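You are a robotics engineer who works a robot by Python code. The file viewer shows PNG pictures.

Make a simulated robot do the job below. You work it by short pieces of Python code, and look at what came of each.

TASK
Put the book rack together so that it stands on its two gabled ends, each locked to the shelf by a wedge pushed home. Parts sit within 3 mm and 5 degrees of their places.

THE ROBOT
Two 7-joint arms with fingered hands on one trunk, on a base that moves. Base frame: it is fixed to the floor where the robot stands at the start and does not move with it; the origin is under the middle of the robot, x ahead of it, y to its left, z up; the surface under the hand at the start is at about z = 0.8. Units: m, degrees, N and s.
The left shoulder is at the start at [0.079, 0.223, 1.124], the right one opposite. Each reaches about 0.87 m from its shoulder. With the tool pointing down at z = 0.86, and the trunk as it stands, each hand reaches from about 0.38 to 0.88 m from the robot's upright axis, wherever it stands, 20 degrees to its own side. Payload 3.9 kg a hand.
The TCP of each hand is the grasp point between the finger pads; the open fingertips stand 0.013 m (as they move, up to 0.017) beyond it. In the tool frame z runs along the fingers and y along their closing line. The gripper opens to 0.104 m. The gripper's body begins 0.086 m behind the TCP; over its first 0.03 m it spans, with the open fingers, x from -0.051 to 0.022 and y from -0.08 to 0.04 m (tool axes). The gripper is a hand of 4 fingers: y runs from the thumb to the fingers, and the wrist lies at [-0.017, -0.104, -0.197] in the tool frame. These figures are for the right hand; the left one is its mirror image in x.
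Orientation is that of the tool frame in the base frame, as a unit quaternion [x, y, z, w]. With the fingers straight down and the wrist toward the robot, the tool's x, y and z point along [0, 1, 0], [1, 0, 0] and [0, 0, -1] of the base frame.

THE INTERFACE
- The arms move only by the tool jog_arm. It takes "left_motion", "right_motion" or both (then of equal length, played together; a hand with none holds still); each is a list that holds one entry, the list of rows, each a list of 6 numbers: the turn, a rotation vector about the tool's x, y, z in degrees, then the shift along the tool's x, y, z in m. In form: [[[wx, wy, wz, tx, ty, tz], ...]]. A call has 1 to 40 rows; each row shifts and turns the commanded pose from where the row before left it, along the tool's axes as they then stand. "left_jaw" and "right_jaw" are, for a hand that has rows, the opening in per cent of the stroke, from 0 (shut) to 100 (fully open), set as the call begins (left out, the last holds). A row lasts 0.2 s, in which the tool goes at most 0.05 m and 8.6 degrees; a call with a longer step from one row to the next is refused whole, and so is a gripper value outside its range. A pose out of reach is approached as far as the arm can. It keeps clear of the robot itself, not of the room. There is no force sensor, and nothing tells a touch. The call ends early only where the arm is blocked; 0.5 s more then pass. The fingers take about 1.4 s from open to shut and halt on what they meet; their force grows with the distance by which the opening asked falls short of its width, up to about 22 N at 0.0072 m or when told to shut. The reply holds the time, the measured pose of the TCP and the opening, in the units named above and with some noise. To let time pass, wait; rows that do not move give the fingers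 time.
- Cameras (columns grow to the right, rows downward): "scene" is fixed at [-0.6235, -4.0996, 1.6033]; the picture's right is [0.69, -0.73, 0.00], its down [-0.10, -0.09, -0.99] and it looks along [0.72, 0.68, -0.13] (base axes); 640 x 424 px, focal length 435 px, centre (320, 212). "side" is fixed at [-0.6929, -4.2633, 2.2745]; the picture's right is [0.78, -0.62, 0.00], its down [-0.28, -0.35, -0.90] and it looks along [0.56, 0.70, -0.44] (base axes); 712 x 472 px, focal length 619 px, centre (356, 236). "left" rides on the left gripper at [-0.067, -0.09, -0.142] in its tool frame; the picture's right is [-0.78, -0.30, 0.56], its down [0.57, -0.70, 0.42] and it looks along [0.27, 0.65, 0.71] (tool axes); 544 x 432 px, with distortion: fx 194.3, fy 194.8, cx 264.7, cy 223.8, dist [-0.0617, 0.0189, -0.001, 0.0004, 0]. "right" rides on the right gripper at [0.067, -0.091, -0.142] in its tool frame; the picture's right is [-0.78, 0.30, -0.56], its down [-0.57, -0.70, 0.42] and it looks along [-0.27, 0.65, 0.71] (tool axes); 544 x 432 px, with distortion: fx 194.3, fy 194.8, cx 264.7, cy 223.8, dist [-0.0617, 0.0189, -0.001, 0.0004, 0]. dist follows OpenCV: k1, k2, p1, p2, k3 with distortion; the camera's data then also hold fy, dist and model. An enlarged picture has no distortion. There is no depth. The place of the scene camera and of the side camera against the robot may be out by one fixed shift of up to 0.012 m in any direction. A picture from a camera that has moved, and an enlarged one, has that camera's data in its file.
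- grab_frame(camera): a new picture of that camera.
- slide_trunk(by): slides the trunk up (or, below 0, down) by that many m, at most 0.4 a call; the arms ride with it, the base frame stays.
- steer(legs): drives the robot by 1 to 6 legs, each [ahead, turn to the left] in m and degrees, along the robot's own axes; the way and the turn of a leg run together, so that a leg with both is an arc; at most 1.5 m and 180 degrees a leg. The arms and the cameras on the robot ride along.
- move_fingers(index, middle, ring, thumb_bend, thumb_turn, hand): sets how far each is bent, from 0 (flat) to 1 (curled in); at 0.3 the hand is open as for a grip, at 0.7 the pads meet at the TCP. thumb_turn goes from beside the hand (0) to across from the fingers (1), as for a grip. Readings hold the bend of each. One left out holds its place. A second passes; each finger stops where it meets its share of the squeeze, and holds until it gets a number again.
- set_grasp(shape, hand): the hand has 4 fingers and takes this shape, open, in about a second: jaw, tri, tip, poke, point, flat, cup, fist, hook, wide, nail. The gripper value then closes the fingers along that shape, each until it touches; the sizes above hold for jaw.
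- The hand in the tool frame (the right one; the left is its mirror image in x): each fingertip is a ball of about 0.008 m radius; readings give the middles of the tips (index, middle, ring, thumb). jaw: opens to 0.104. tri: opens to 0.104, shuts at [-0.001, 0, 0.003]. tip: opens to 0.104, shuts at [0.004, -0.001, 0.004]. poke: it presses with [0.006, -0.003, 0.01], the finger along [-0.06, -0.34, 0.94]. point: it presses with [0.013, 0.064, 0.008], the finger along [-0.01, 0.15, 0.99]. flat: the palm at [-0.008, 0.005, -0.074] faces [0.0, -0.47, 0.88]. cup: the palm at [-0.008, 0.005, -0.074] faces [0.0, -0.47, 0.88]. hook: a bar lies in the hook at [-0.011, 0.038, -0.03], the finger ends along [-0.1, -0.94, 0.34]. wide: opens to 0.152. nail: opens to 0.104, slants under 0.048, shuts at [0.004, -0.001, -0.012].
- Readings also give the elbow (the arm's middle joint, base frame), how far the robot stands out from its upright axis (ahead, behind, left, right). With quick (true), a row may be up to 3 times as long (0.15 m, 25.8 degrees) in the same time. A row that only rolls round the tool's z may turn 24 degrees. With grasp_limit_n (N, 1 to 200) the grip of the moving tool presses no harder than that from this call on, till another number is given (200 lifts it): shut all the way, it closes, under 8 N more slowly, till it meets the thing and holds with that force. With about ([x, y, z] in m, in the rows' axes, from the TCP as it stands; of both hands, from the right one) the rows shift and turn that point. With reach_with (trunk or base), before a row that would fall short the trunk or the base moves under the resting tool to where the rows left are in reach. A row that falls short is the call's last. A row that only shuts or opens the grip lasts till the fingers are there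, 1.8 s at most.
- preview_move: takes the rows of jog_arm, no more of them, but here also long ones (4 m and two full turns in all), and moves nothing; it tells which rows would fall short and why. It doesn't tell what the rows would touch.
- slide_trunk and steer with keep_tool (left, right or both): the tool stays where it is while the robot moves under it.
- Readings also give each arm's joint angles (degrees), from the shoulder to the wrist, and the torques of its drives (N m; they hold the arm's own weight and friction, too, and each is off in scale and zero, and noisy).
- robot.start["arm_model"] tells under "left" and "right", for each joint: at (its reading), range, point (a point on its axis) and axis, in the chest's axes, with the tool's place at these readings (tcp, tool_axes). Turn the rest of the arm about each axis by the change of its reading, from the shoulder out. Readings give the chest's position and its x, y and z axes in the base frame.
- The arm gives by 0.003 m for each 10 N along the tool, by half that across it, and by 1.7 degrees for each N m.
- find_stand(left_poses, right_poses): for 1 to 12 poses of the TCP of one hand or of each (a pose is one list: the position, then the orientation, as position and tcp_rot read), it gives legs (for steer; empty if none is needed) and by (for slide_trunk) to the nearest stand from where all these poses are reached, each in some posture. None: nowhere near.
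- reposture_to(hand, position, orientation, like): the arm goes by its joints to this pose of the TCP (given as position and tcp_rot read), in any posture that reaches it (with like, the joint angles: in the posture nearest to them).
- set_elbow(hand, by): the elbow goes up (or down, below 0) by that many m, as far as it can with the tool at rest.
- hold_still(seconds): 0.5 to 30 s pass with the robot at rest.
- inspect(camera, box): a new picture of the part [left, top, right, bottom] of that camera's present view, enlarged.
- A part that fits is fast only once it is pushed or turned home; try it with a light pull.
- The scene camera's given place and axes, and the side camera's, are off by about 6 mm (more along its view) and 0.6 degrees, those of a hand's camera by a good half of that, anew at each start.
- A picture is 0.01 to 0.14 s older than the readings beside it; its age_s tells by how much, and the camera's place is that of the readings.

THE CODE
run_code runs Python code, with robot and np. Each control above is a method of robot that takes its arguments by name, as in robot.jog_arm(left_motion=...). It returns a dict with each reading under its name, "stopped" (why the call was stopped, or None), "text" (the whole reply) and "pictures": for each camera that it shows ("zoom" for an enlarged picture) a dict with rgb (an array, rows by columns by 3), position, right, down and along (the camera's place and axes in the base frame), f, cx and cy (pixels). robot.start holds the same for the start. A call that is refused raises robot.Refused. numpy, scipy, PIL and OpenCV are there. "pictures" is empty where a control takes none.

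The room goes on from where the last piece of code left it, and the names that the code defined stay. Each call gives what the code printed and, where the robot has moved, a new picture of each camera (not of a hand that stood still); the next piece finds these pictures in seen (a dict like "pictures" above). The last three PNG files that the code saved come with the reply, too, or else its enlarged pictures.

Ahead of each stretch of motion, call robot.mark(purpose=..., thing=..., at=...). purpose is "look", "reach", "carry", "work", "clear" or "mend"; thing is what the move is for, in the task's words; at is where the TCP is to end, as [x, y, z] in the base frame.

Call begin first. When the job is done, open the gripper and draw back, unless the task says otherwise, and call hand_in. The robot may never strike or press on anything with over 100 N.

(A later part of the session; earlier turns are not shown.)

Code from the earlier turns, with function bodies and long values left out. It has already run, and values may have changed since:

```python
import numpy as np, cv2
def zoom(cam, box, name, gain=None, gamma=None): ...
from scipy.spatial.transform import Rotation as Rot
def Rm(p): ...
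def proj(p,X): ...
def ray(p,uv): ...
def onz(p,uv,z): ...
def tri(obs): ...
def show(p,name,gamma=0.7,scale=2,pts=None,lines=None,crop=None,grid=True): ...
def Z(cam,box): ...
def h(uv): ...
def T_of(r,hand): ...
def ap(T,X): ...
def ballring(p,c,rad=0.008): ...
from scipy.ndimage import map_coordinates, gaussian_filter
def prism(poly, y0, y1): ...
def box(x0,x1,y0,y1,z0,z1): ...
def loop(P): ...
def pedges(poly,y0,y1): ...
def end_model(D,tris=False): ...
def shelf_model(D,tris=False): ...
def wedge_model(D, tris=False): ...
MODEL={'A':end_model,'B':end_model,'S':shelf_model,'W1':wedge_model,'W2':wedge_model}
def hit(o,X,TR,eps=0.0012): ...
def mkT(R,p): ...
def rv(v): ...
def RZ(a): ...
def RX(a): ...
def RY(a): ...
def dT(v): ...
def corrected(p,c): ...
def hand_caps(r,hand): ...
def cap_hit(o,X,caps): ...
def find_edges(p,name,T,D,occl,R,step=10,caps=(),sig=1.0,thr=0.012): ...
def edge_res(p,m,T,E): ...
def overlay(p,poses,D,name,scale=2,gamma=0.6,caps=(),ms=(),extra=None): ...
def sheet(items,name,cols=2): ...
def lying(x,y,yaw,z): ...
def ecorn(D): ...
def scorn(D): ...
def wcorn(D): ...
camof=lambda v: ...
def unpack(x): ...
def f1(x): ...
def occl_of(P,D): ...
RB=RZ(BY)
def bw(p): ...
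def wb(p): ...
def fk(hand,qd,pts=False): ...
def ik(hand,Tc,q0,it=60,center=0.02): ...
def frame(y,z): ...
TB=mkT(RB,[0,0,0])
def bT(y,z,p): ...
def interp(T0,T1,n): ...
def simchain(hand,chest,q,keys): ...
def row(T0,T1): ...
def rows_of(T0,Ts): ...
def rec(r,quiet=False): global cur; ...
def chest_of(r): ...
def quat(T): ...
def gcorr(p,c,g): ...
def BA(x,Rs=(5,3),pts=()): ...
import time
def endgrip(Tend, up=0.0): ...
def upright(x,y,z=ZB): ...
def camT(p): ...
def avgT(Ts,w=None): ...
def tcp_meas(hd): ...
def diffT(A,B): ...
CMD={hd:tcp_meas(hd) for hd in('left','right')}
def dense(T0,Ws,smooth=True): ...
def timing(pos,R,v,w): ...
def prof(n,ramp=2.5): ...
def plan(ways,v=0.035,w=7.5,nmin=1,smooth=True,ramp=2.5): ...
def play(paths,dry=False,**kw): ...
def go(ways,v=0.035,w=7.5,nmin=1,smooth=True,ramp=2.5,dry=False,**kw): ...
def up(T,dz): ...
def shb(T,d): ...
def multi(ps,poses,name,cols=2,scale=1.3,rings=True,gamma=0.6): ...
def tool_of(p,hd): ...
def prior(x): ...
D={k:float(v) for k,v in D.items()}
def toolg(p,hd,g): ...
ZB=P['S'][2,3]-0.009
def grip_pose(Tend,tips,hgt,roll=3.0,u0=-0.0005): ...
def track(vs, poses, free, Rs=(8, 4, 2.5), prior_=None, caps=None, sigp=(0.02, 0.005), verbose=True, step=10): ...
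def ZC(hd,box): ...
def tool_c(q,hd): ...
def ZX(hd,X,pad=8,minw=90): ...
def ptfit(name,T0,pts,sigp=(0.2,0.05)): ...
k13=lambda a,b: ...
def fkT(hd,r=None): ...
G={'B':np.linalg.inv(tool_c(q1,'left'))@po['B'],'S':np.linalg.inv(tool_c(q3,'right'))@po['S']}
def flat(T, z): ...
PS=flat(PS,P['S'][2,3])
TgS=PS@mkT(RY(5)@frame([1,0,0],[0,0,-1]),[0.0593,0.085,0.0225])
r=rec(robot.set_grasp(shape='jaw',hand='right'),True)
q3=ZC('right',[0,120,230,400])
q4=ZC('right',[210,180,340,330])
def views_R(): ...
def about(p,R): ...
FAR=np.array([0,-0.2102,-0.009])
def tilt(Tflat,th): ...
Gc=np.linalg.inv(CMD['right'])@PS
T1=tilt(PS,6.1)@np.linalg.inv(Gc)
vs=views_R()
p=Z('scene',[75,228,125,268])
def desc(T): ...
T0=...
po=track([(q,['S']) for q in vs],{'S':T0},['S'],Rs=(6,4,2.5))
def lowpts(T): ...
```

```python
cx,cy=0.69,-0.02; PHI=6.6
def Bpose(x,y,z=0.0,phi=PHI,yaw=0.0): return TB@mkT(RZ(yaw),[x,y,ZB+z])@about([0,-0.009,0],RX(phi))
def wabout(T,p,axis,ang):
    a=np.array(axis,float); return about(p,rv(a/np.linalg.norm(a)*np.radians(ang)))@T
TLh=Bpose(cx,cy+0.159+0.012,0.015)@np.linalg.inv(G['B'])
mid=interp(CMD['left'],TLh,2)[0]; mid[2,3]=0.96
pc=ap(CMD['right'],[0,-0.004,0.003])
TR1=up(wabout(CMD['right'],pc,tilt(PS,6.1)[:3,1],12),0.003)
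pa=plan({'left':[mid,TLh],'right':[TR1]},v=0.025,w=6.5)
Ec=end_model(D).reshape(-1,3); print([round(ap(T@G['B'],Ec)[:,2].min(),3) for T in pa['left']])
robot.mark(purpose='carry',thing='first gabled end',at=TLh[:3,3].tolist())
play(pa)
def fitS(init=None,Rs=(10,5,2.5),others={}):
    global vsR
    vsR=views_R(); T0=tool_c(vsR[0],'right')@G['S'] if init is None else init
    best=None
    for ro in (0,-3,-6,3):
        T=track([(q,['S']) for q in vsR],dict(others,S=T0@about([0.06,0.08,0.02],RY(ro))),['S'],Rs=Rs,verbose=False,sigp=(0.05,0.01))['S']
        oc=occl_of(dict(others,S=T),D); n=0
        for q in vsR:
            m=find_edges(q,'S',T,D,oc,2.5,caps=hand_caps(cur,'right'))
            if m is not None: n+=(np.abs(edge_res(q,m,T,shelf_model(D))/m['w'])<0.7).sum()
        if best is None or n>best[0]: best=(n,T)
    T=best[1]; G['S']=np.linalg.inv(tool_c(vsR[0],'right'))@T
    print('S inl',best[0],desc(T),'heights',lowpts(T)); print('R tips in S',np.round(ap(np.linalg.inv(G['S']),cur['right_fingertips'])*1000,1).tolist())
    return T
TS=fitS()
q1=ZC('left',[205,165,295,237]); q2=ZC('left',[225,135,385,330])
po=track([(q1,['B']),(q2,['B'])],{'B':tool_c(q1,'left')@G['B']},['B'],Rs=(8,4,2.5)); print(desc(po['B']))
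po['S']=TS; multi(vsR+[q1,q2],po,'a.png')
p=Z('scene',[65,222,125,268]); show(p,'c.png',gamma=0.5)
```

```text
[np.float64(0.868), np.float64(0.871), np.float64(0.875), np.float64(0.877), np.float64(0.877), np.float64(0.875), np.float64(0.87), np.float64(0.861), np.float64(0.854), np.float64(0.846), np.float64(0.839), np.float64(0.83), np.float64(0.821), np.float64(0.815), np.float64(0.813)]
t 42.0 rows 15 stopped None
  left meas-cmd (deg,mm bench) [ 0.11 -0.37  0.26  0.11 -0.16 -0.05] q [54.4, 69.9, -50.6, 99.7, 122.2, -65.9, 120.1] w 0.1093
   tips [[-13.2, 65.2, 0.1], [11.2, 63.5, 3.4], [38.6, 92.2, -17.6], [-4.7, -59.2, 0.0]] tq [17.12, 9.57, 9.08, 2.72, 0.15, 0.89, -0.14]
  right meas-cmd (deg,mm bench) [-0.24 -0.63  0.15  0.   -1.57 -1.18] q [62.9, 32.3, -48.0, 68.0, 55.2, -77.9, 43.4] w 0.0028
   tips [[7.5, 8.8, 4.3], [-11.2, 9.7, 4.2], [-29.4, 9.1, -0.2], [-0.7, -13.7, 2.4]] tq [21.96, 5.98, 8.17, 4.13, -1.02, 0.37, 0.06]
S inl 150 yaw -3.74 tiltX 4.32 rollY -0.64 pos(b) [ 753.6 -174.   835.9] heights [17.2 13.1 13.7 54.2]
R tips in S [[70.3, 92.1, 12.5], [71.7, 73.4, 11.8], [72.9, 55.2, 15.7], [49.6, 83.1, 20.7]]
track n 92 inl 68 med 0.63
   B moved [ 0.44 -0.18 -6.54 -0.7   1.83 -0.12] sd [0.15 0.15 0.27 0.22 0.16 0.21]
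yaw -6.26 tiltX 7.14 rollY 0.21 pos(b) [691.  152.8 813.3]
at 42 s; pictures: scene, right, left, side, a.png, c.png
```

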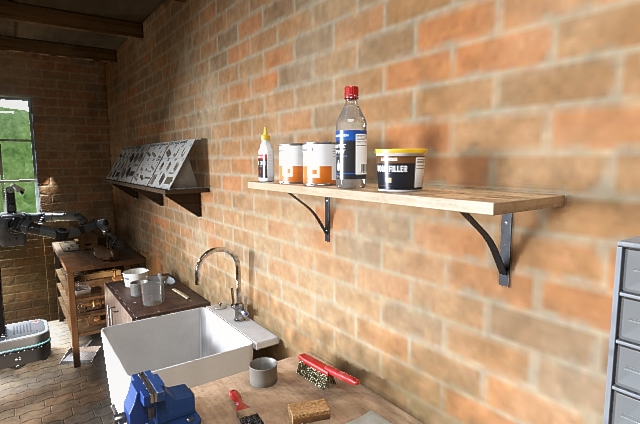

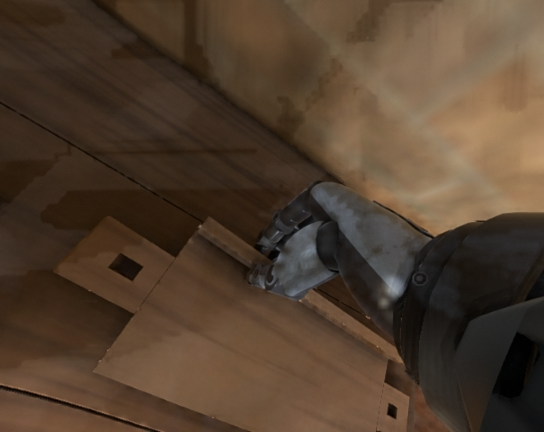

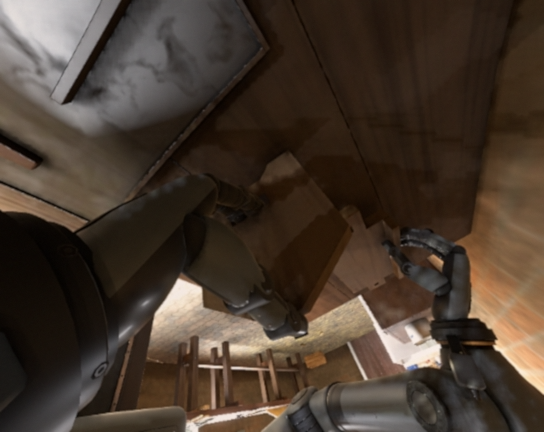

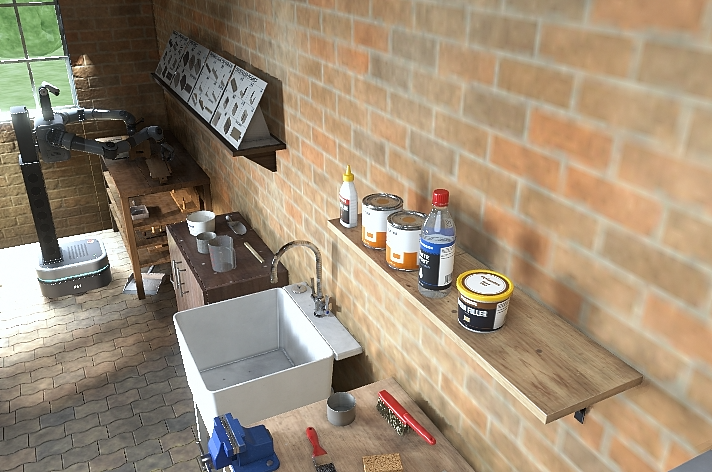

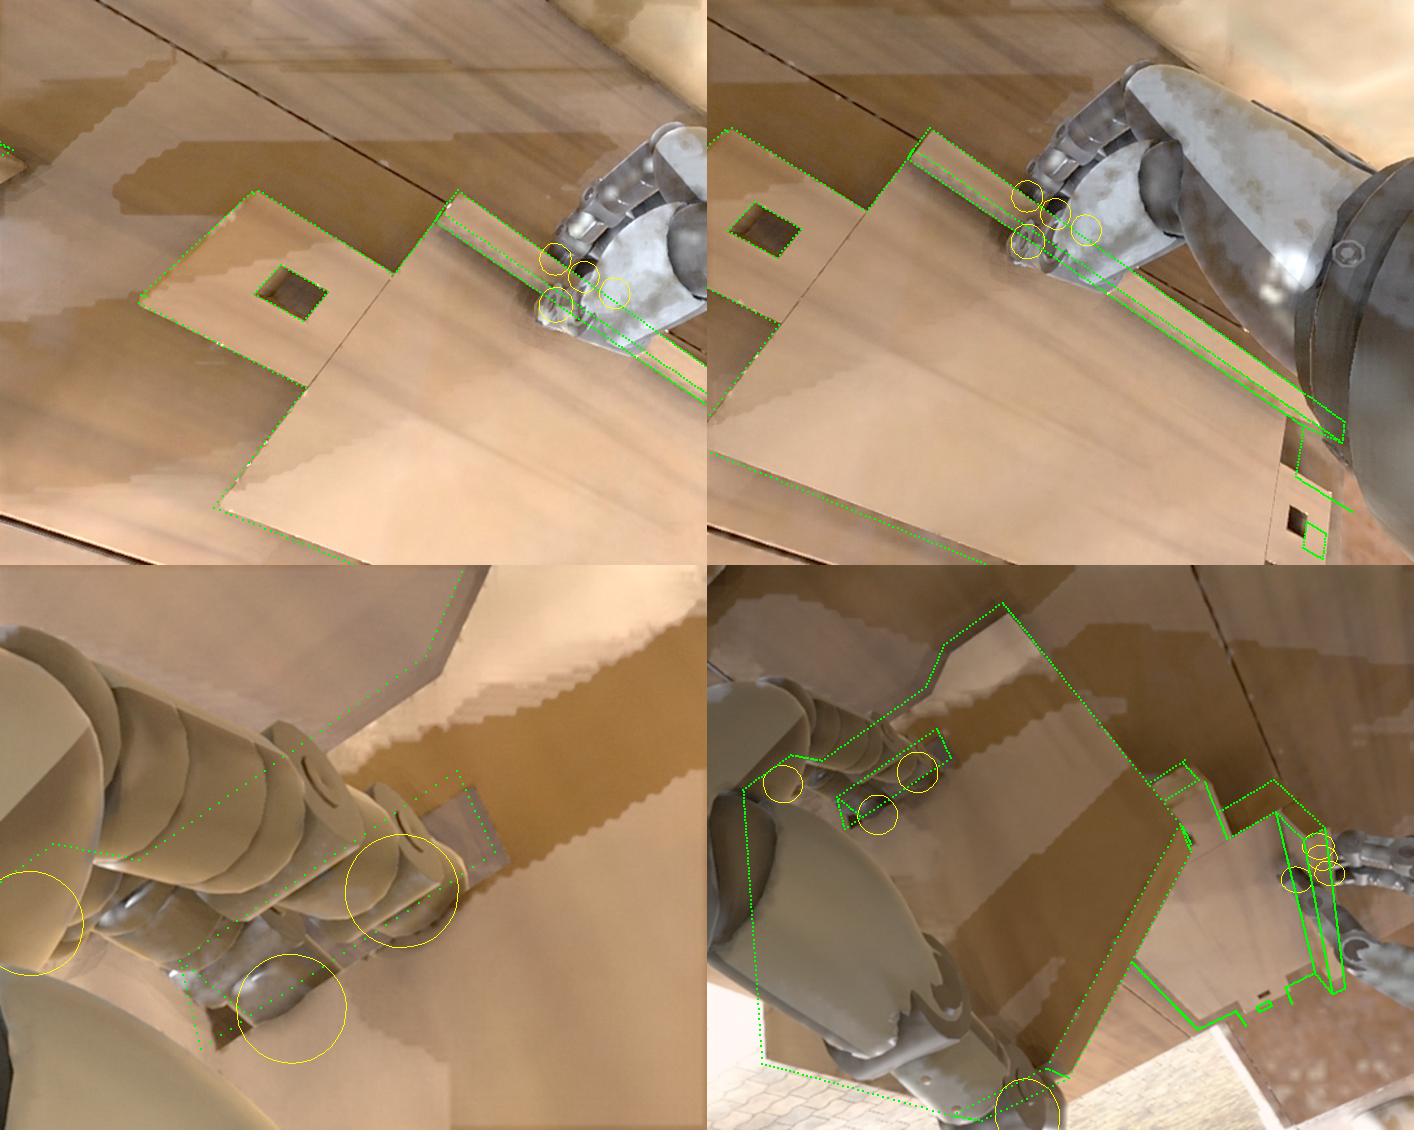

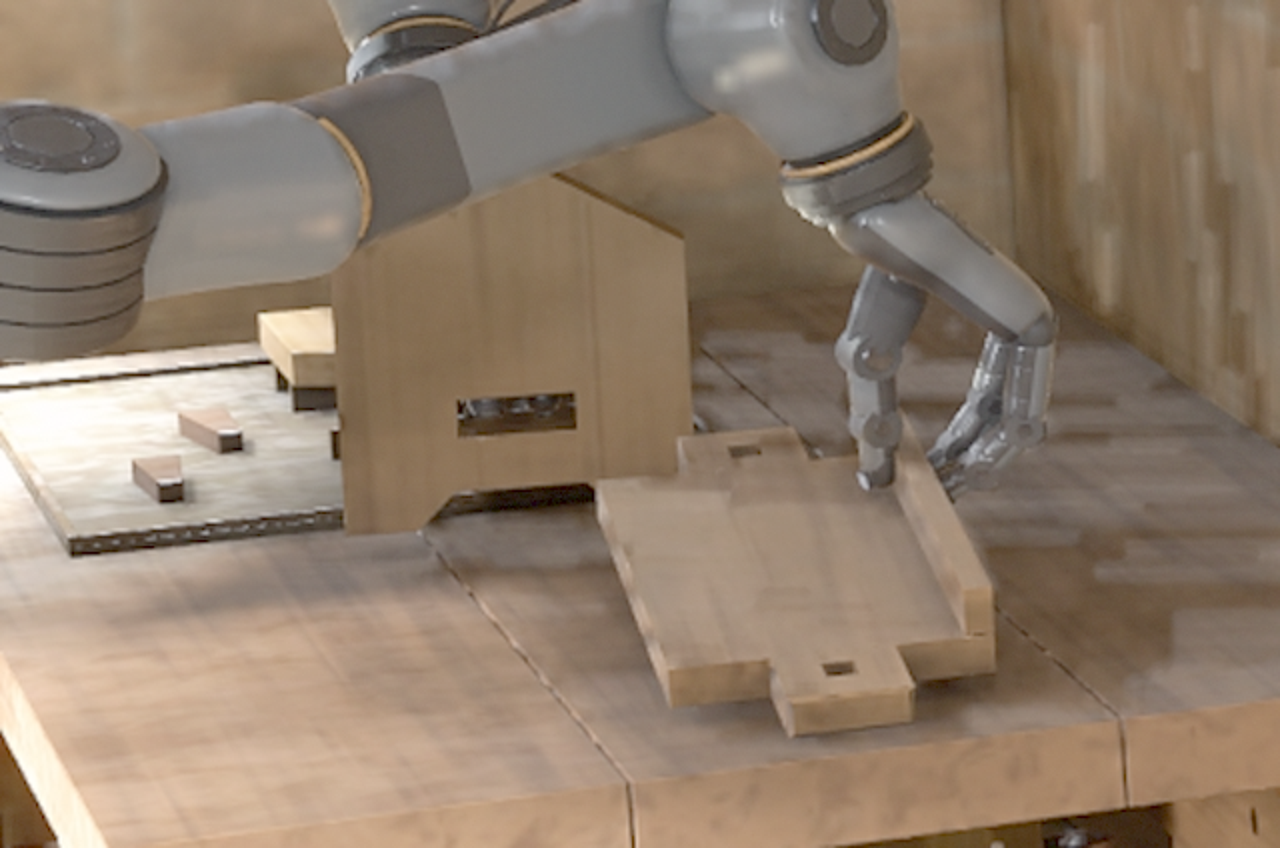

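```python
def gmaps(q,sig):
    key='_gm%.1f'%sig
    if key not in q:
        L=gaussian_filter(np.log(q['rgb'].astype(np.float32)+12),(1.0,1.0,0)); gy,gx=np.gradient(L,axis=(0,1))
        ang=np.arange(12)*np.pi/12; M=np.stack([np.linalg.norm(gx*np.cos(a)+gy*np.sin(a),axis=2) for a in ang]); mag=M.max(0)
        E=np.clip(mag/0.03,0,1)*(M/(mag+1e-9))**12
        E=np.stack([gaussian_filter(e,sig) for e in E])*max(1,sig/1.5); q[key]=np.minimum(E,0.7)
    return q[key]
def search(vs,poses,name,pivot,srot,strans,caps=None,iters=((8,250),(5,200),(3,200),(1.5,150)),seed=0,keep=3):
    rng=np.random.default_rng(seed); T0=poses[name]; E=MODEL[name](D); oc=occl_of(poses,D); data=[]
    if caps is None: caps=hand_caps(cur,'left')+hand_caps(cur,'right')
    for q in vs:
        X=[];Dv=[]
        for a,b in E:
            n=int(np.clip(np.linalg.norm(b-a)/0.004,4,14))
            for t in (np.arange(n)+.5)/n: X.append(a+(b-a)*t); Dv.append((b-a)/np.linalg.norm(b-a))
        X=np.array(X);Dv=np.array(Dv); W=ap(T0,X); ok=(W-q['position'])@q['along']>0.02; uv=proj(q,W); ok&=(uv>5).all(1)&(uv<np.array(q['rgb'].shape[1::-1])-5).all(1)
        X,Dv,W=X[ok],Dv[ok],W[ok]
        if len(X)==0: continue
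        ok=~hit(q['position'],W,oc)&~cap_hit(q['position'],W,caps); X,Dv,W=X[ok],Dv[ok],W[ok]
        tg=proj(q,W+1e-3*Dv@T0[:3,:3].T)-proj(q,W); bi=np.round((np.arctan2(tg[:,1],tg[:,0])+np.pi/2)/(np.pi/12)).astype(int)%12
        data.append((q,X,bi))
    sc=np.r_[np.radians(srot)*np.ones(3),np.array(strans)*np.ones(3)]; pivot=np.array(pivot,float)
    def Tx(x): return T0@mkT(np.eye(3),x[3:])@about(pivot,rv(x[:3]))
    def score(x,sig):
        T=Tx(x); s=0
        for q,X,bi in data:
            M=gmaps(q,sig); uv=np.clip(proj(q,ap(T,X)).astype(int),0,[M.shape[2]-1,M.shape[1]-1]); s+=M[bi,uv[:,1],uv[:,0]].sum()
        return s-0.3*np.sum((x/sc)**2)
    res=[]
    for k in range(keep):
        mu=np.zeros(6); Cv=np.diag(sc**2)
        for sig,n in iters:
            for _ in range(3):
                xs=rng.multivariate_normal(mu,Cv,n); xs[0]=mu; s=np.array([score(x,sig) for x in xs]); el=xs[np.argsort(-s)[:n//8]]
                mu=el[:max(3,n//20)].mean(0); Cv=1.3*np.cov(el.T)+np.diag((sc*0.01)**2)
        res.append((score(mu,1.5),mu))
    res.sort(key=lambda a:-a[0]); print('search',name,[round(float(a),1) for a,b in res],'of',sum(len(d[1]) for d in data),np.round(np.r_[np.degrees(res[0][1][:3]),res[0][1][3:]*1000],1))
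    return Tx(res[0][1])
def fit(vs,poses,name,pivot,srot=3,strans=0.002,**kw):
    poses=dict(poses); poses[name]=search(vs,poses,name,pivot,srot,strans,**kw)
    return track([(q,[name]) for q in vs],poses,[name],Rs=(3.5,2.5),caps=kw.get('caps'))[name]
t0=time.time()
TS=fit(vsR,{'S':TS},'S',[0.06,0.08,0.02],2.5,0.002); print(desc(TS),lowpts(TS))
G['S']=np.linalg.inv(tool_c(vsR[0],'right'))@TS; print('R tips in S',np.round(ap(np.linalg.inv(G['S']),cur['right_fingertips'])*1000,1).tolist())
TBb=fit([q1,q2],{'B':po['B']},'B',[0,0,0.12],3,0.003); print(desc(TBb))
G['B']=np.linalg.inv(tool_c(q1,'left'))@TBb; print('L tips in B',np.round(ap(np.linalg.inv(G['B']),cur['left_fingertips'])*1000,1).tolist())
print(time.time()-t0)
multi(vsR+[q1,q2],{'S':TS,'B':TBb},'a.png')
```

```text
search S [156.0, 155.7, 154.9] of 243 [ 2.1 -1.2  0.4  0.6 -0.3 -1.2]
track n 220 inl 200 med 0.23
   S moved [-0.34  1.85  0.04 -0.21  0.13 -0.37] sd [0.05 0.17 0.02 0.05 0.05 0.11]
yaw -3.23 tiltX 6.10 rollY -0.03 pos(b) [ 755.1 -173.5  830.2] [ 7.6  1.2  1.3 55. ]
R tips in S [[69.4, 91.8, 16.2], [70.7, 73.1, 16.1], [71.7, 55.0, 20.6], [48.6, 83.2, 24.4]]
search B [55.4, 55.3, 55.0] of 87 [-1.3 -0.1 -0.3  0.3 -1.4 -0.2]
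track n 94 inl 92 med 0.20
   B moved [-0.07  0.48 -0.71 -0.54 -1.48 -1.31] sd [0.11 0.07 0.19 0.1  0.11 0.14]
yaw -7.28 tiltX 5.76 rollY 0.69 pos(b) [690.4 147.4 811.2]
L tips in B [[11.5, 10.8, 57.5], [-12.4, 5.0, 59.1], [-42.0, 24.1, 31.4], [3.9, 5.2, 181.8]]
11.677396774291992
at 42 s; pictures: a.png
```

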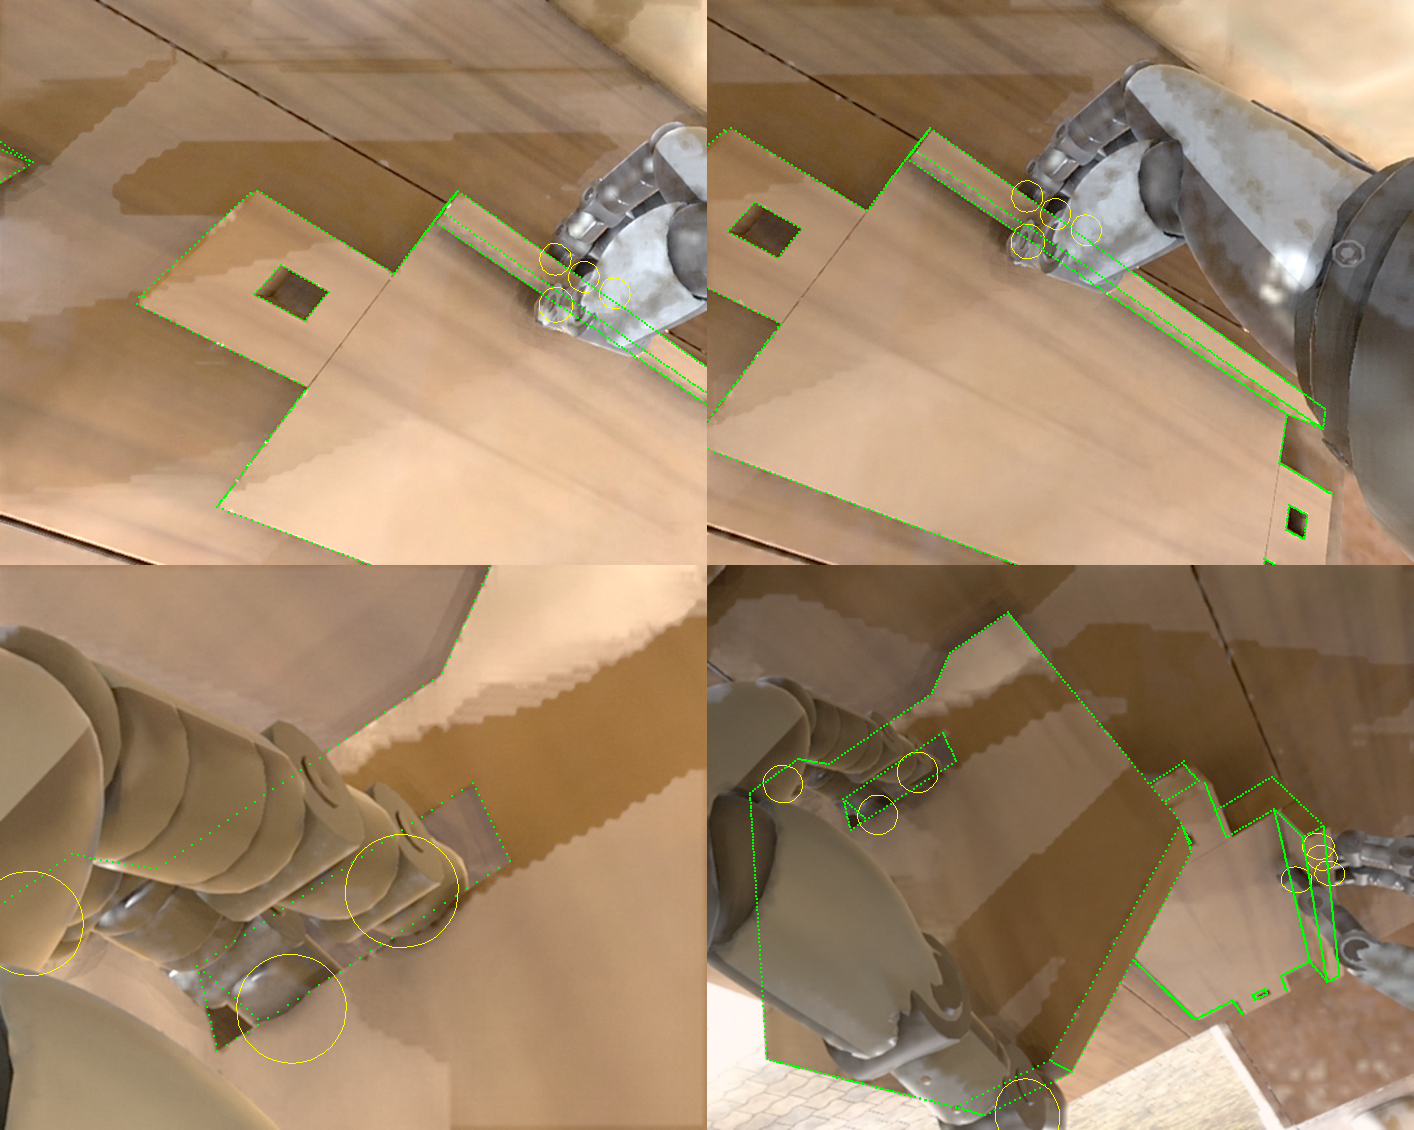

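```python
ZB=ZB+0.0007
far=wb(ap(TS,FAR)); bx,by=0.705,0.145
YAW=np.degrees(np.arctan2(far[0]-bx,by-far[1])); print(far,YAW)
offL=np.linalg.inv(CMD['left'])@tool_c(q1,'left'); print(diffT(CMD['left'],tool_c(q1,'left')))
Tn=Bpose(bx,by,0.0,PHI,YAW)@np.linalg.inv(G['B'])
robot.mark(purpose='carry',thing='first gabled end',at=Tn[:3,3].tolist())
go({'left':[up(Tn,0.005),up(Tn,-0.002)]},v=0.007,w=3.5,ramp=1.5)
def views_L(): return [ZC('left',[205,165,295,237]),ZC('left',[195,135,385,340])]
q1,q2=views_L()
TBb=fit([q1,q2],{'B':tool_c(q1,'left')@G['B']},'B',[0,0,0.12],3,0.003); print(desc(TBb))
G['B']=np.linalg.inv(tool_c(q1,'left'))@TBb; print('L tips in B',np.round(ap(np.linalg.inv(G['B']),cur['left_fingertips'])*1000,1).tolist())
def feet(T): return np.round((ap(T,[[-0.075,-0.009,0],[0.075,-0.009,0],[-0.075,0.009,0],[0.075,0.009,0]])[:,2]-ZB)*1000,1)
print('feet',feet(TBb))
multi([q1,q2],{'S':TS,'B':TBb},'a.png')
p=Z('scene',[65,222,125,268]); show(p,'c.png',gamma=0.5)
```

```text
[ 0.7434 -0.3812  0.7989] 4.1724134667379715
[ 0.086  -0.3956  0.2815  0.9463 -0.1413 -0.4725]
t 43.6 rows 6 stopped None
  left meas-cmd (deg,mm bench) [-0.38 -0.1   0.31  0.53 -0.62  2.34] q [52.9, 72.2, -53.8, 106.3, 114.3, -53.1, 133.0] w 0.1094
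   tips [[-12.9, 64.0, 0.0], [11.2, 63.5, 3.4], [38.6, 92.2, -17.6], [-3.9, -59.7, -0.2]] tq [14.78, 8.03, 6.66, 2.93, -0.36, 0.35, 0.02]
search B [55.5, 55.4, 55.3] of 83 [ 0.1  0.2 -0.2 -0.1 -0.3  0.5]
track n 87 inl 87 med 0.26
   B moved [-0.16 -0.24  0.09  0.6   0.51  0.25] sd [0.11 0.09 0.21 0.13 0.13 0.18]
yaw 4.39 tiltX 6.13 rollY -0.09 pos(b) [706.  144.1 800.6]
L tips in B [[11.2, 10.4, 58.0], [-12.4, 4.5, 58.4], [-42.1, 23.6, 30.7], [3.1, 4.6, 181.6]]
feet [1.2 1.4 3.1 3.3]
at 44 s; pictures: scene, left, side, a.png, c.png
```

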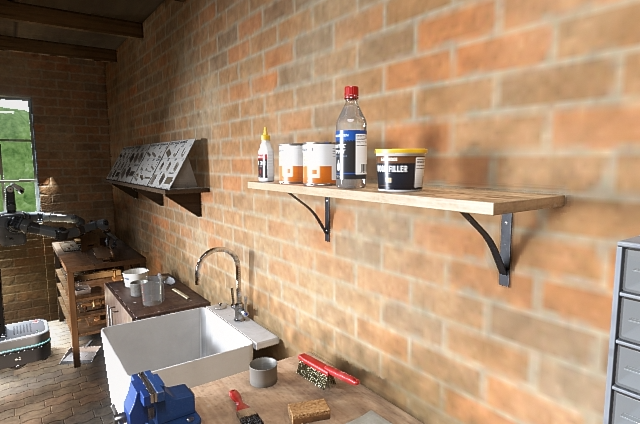

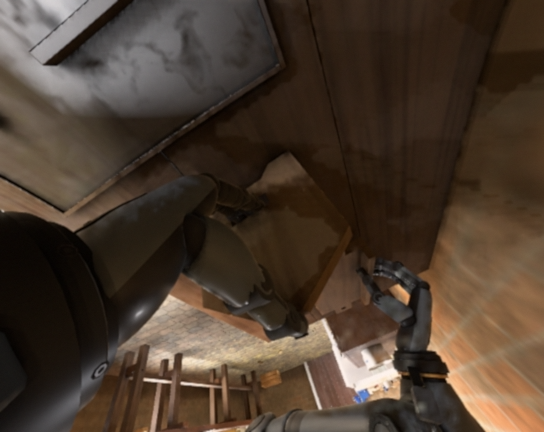

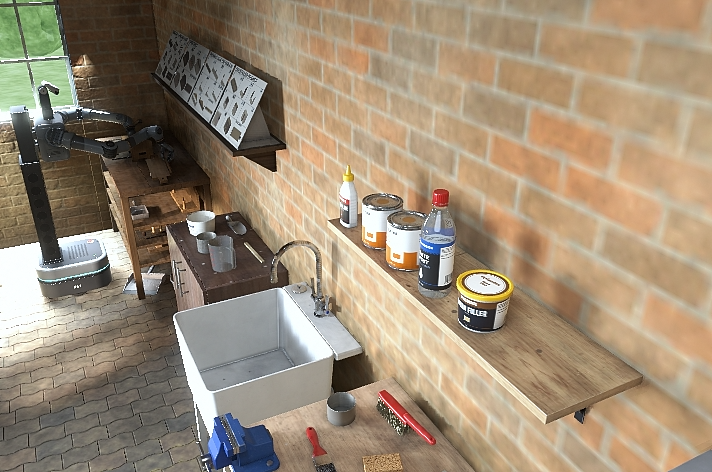

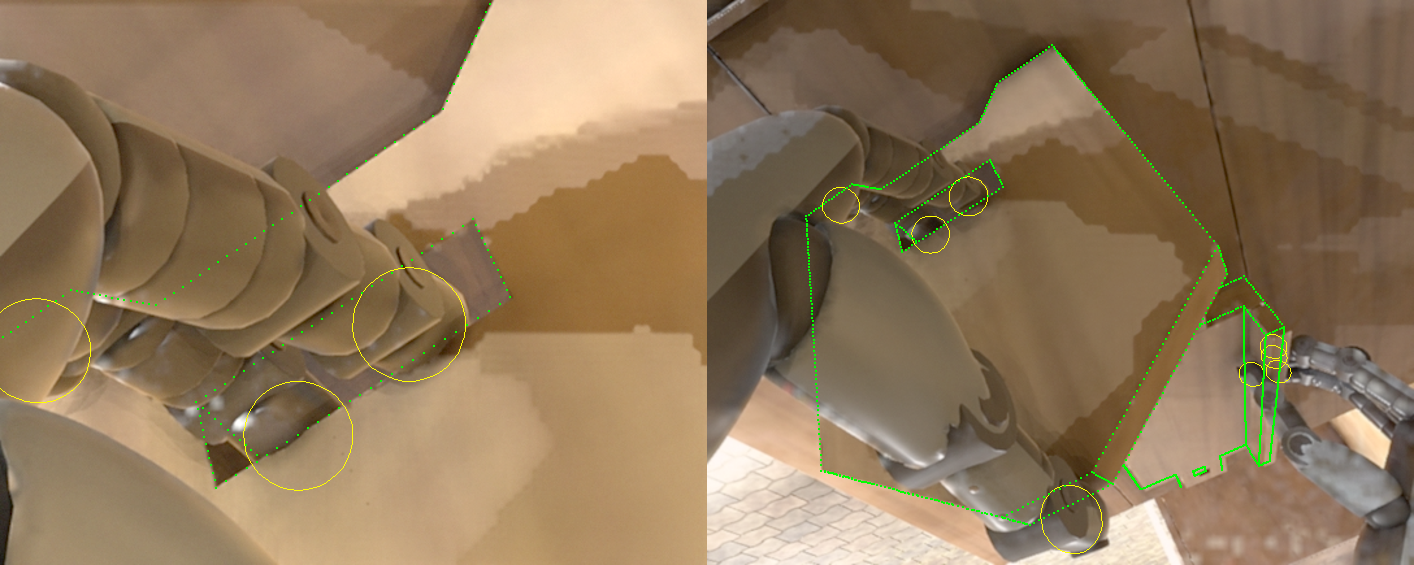

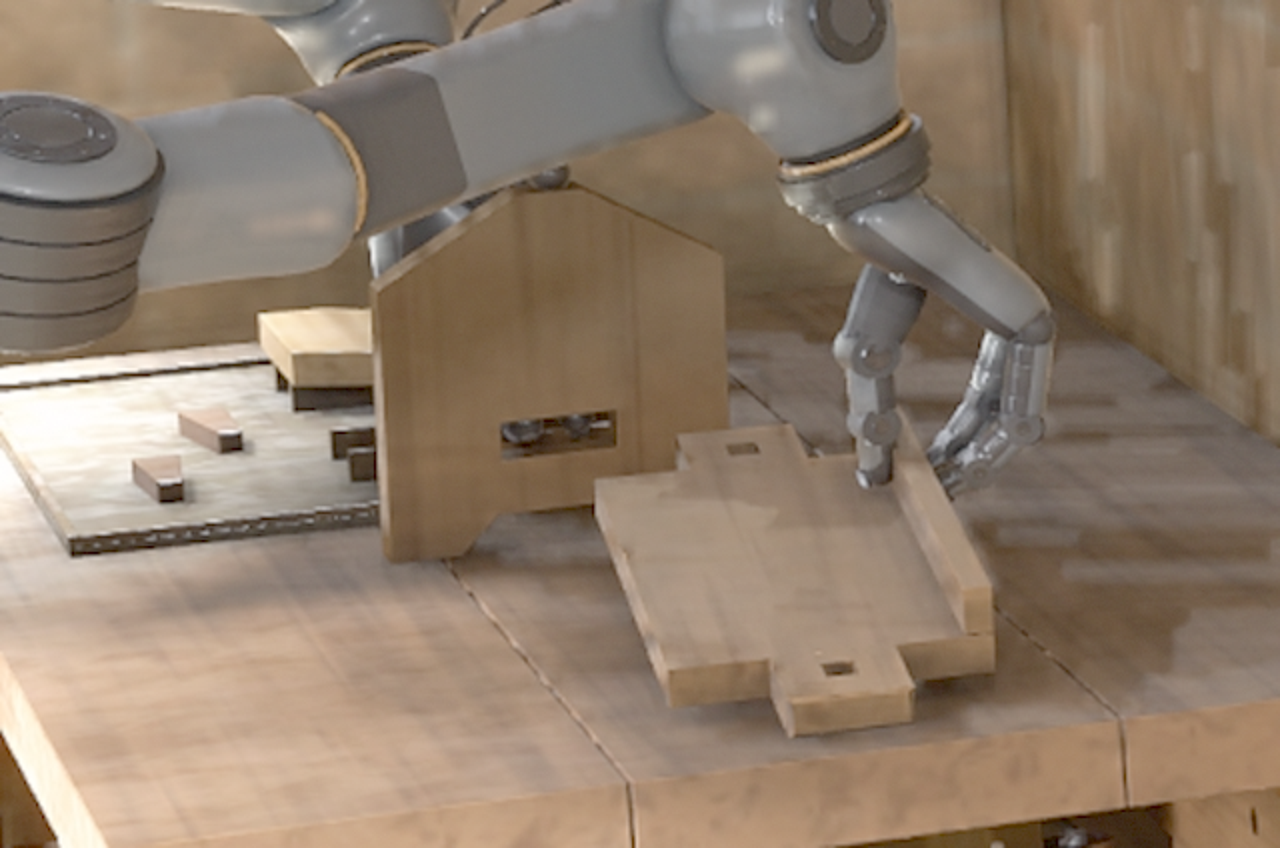

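```python
ZB=0.7995
robot.mark(purpose='work',thing='first gabled end',at=CMD['left'][:3,3].tolist())
r=rec(robot.move_fingers(index=0.225,middle=0.24,hand='left'),True); print(r['left_fingertips'],r['left_bend'],r['left_joint torques'],diffT(CMD['left'],tcp_meas('left')))
q1,q2=views_L()
TBb=fit([q1,q2],{'B':tool_c(q1,'left')@G['B']},'B',[0,0,0.12],2,0.003); print(desc(TBb),'feet',feet(TBb))
G['B']=np.linalg.inv(tool_c(q1,'left'))@TBb; print('L tips in B',np.round(ap(np.linalg.inv(G['B']),cur['left_fingertips'])*1000,1).tolist())
multi([q1,q2],{'B':TBb},'a.png')
```

```text
[[-0.0125, 0.0694, -0.0013], [0.011, 0.0704, 0.0035], [0.0386, 0.0922, -0.0176], [-0.0037, -0.0613, -0.0007]] [0.22, 0.24, 0.05, 0.05, 0.95] [13.72, 7.64, 6.22, 2.46, -0.31, 0.59, -0.05] [ 0.1062 -0.0582  0.2128  0.0293  0.1243  2.0066]
search B [44.0, 43.4, 42.5] of 94 [-0.9  0.2  1.7  0.1  2.3 -4.3]
track n 68 inl 50 med 0.49
   B moved [-1.16  0.52  1.22  0.04 -1.24  0.16] sd [0.14 0.1  0.24 0.13 0.18 0.22]
yaw 7.19 tiltX 4.55 rollY 0.41 pos(b) [705.  145.4 796.4] feet [-3.2 -4.3 -1.8 -2.9]
L tips in B [[10.7, 10.2, 57.3], [-12.5, 4.1, 55.6], [-41.0, 25.2, 35.1], [0.8, -1.0, 187.4]]
at 45 s; pictures: scene, left, side, a.png
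```

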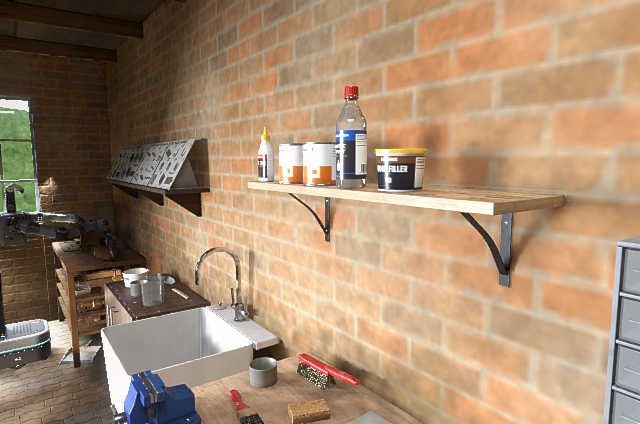

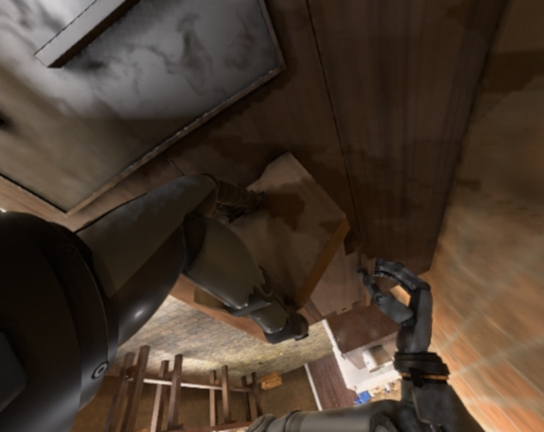

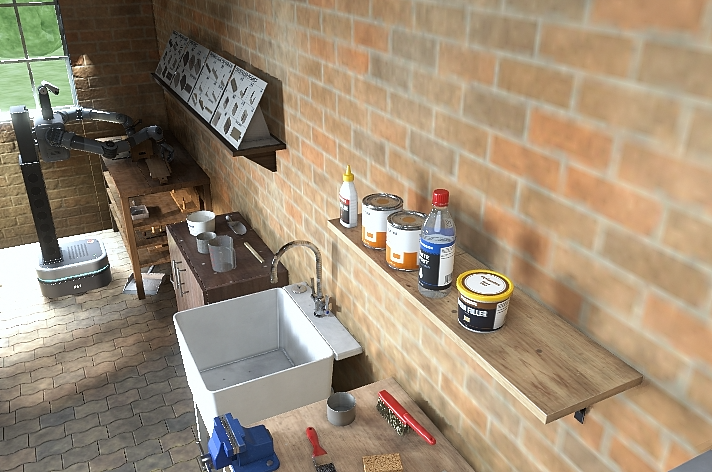

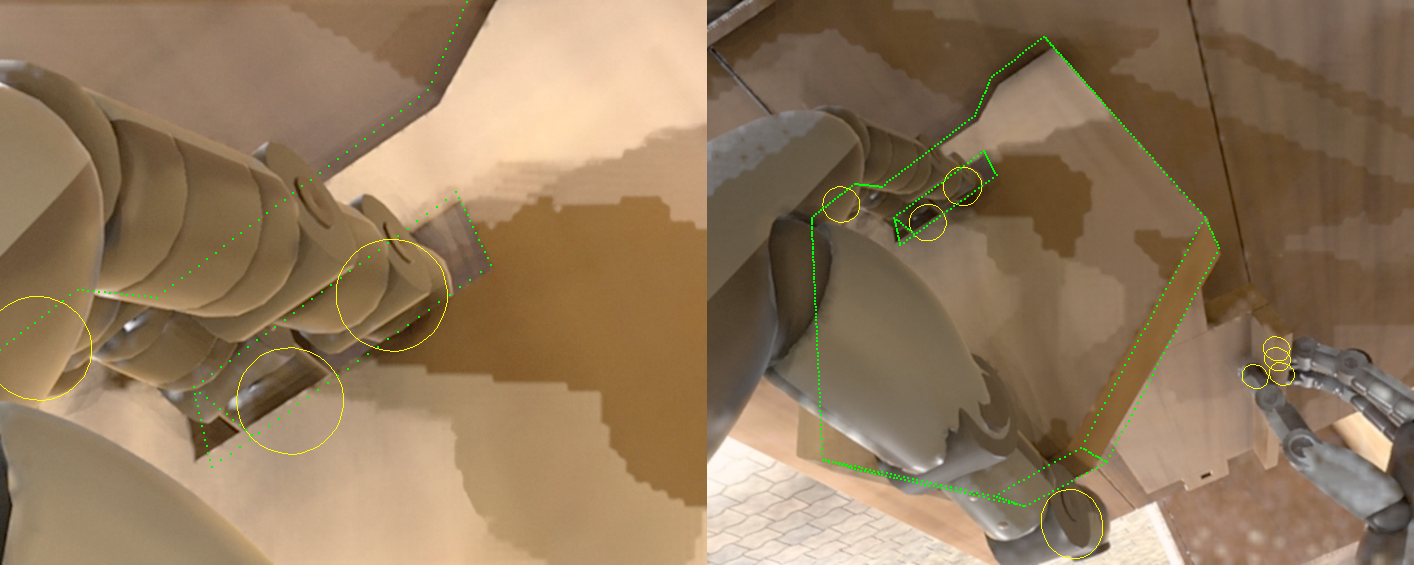

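```python
T0=Bpose(0.706,0.144,0,10,4.4)
Tb=ptfit('B',T0,[(q1,'m_ff',k13(459,197)),(q1,'m_ft',k13(491,267)),(q1,'m_nt',k13(196,461)),(q1,'notch_f',k13(439,103)),(q2,'foot_fo',k13(346,45)),(q2,'foot_fi',k13(288,84)),(q2,'sh_f',k13(496,217)),(q2,'sh_n',k13(90,457))])
TBb=track([(q1,['B']),(q2,['B'])],{'B':Tb},['B'],Rs=(5,2.5))['B']; print(desc(TBb),'feet',feet(TBb))
G['B']=np.linalg.inv(tool_c(q1,'left'))@TBb; print('L tips in B',np.round(ap(np.linalg.inv(G['B']),cur['left_fingertips'])*1000,1).tolist())
q5=ZC('left',[255,270,345,350])
multi([q1,q2,q5,ZC('right',[0,0,200,200])],{'B':TBb},'a.png')
p=Z('scene',[72,226,108,253]); show(p,'c.png',gamma=0.5)
p=Z('side',[118,125,168,163]); show(p,'b.png',gamma=0.6)
```

```text
ptfit [-9.19 -0.06  0.34 -0.6  -0.16 -2.16] rms 0.86
track n 87 inl 79 med 0.20
   B moved [-0.1  -0.01 -0.25  0.18  0.07  0.6 ] sd [0.09 0.1  0.2  0.13 0.12 0.19]
yaw 4.48 tiltX 0.72 rollY -0.09 pos(b) [705.6 144.1 799.5] feet [-0.2  0.   0.   0.2]
L tips in B [[10.5, 8.2, 54.6], [-12.4, 1.2, 52.8], [-42.2, 22.2, 34.0], [2.7, -12.0, 183.8]]
at 45 s; pictures: a.png, c.png, b.png
```

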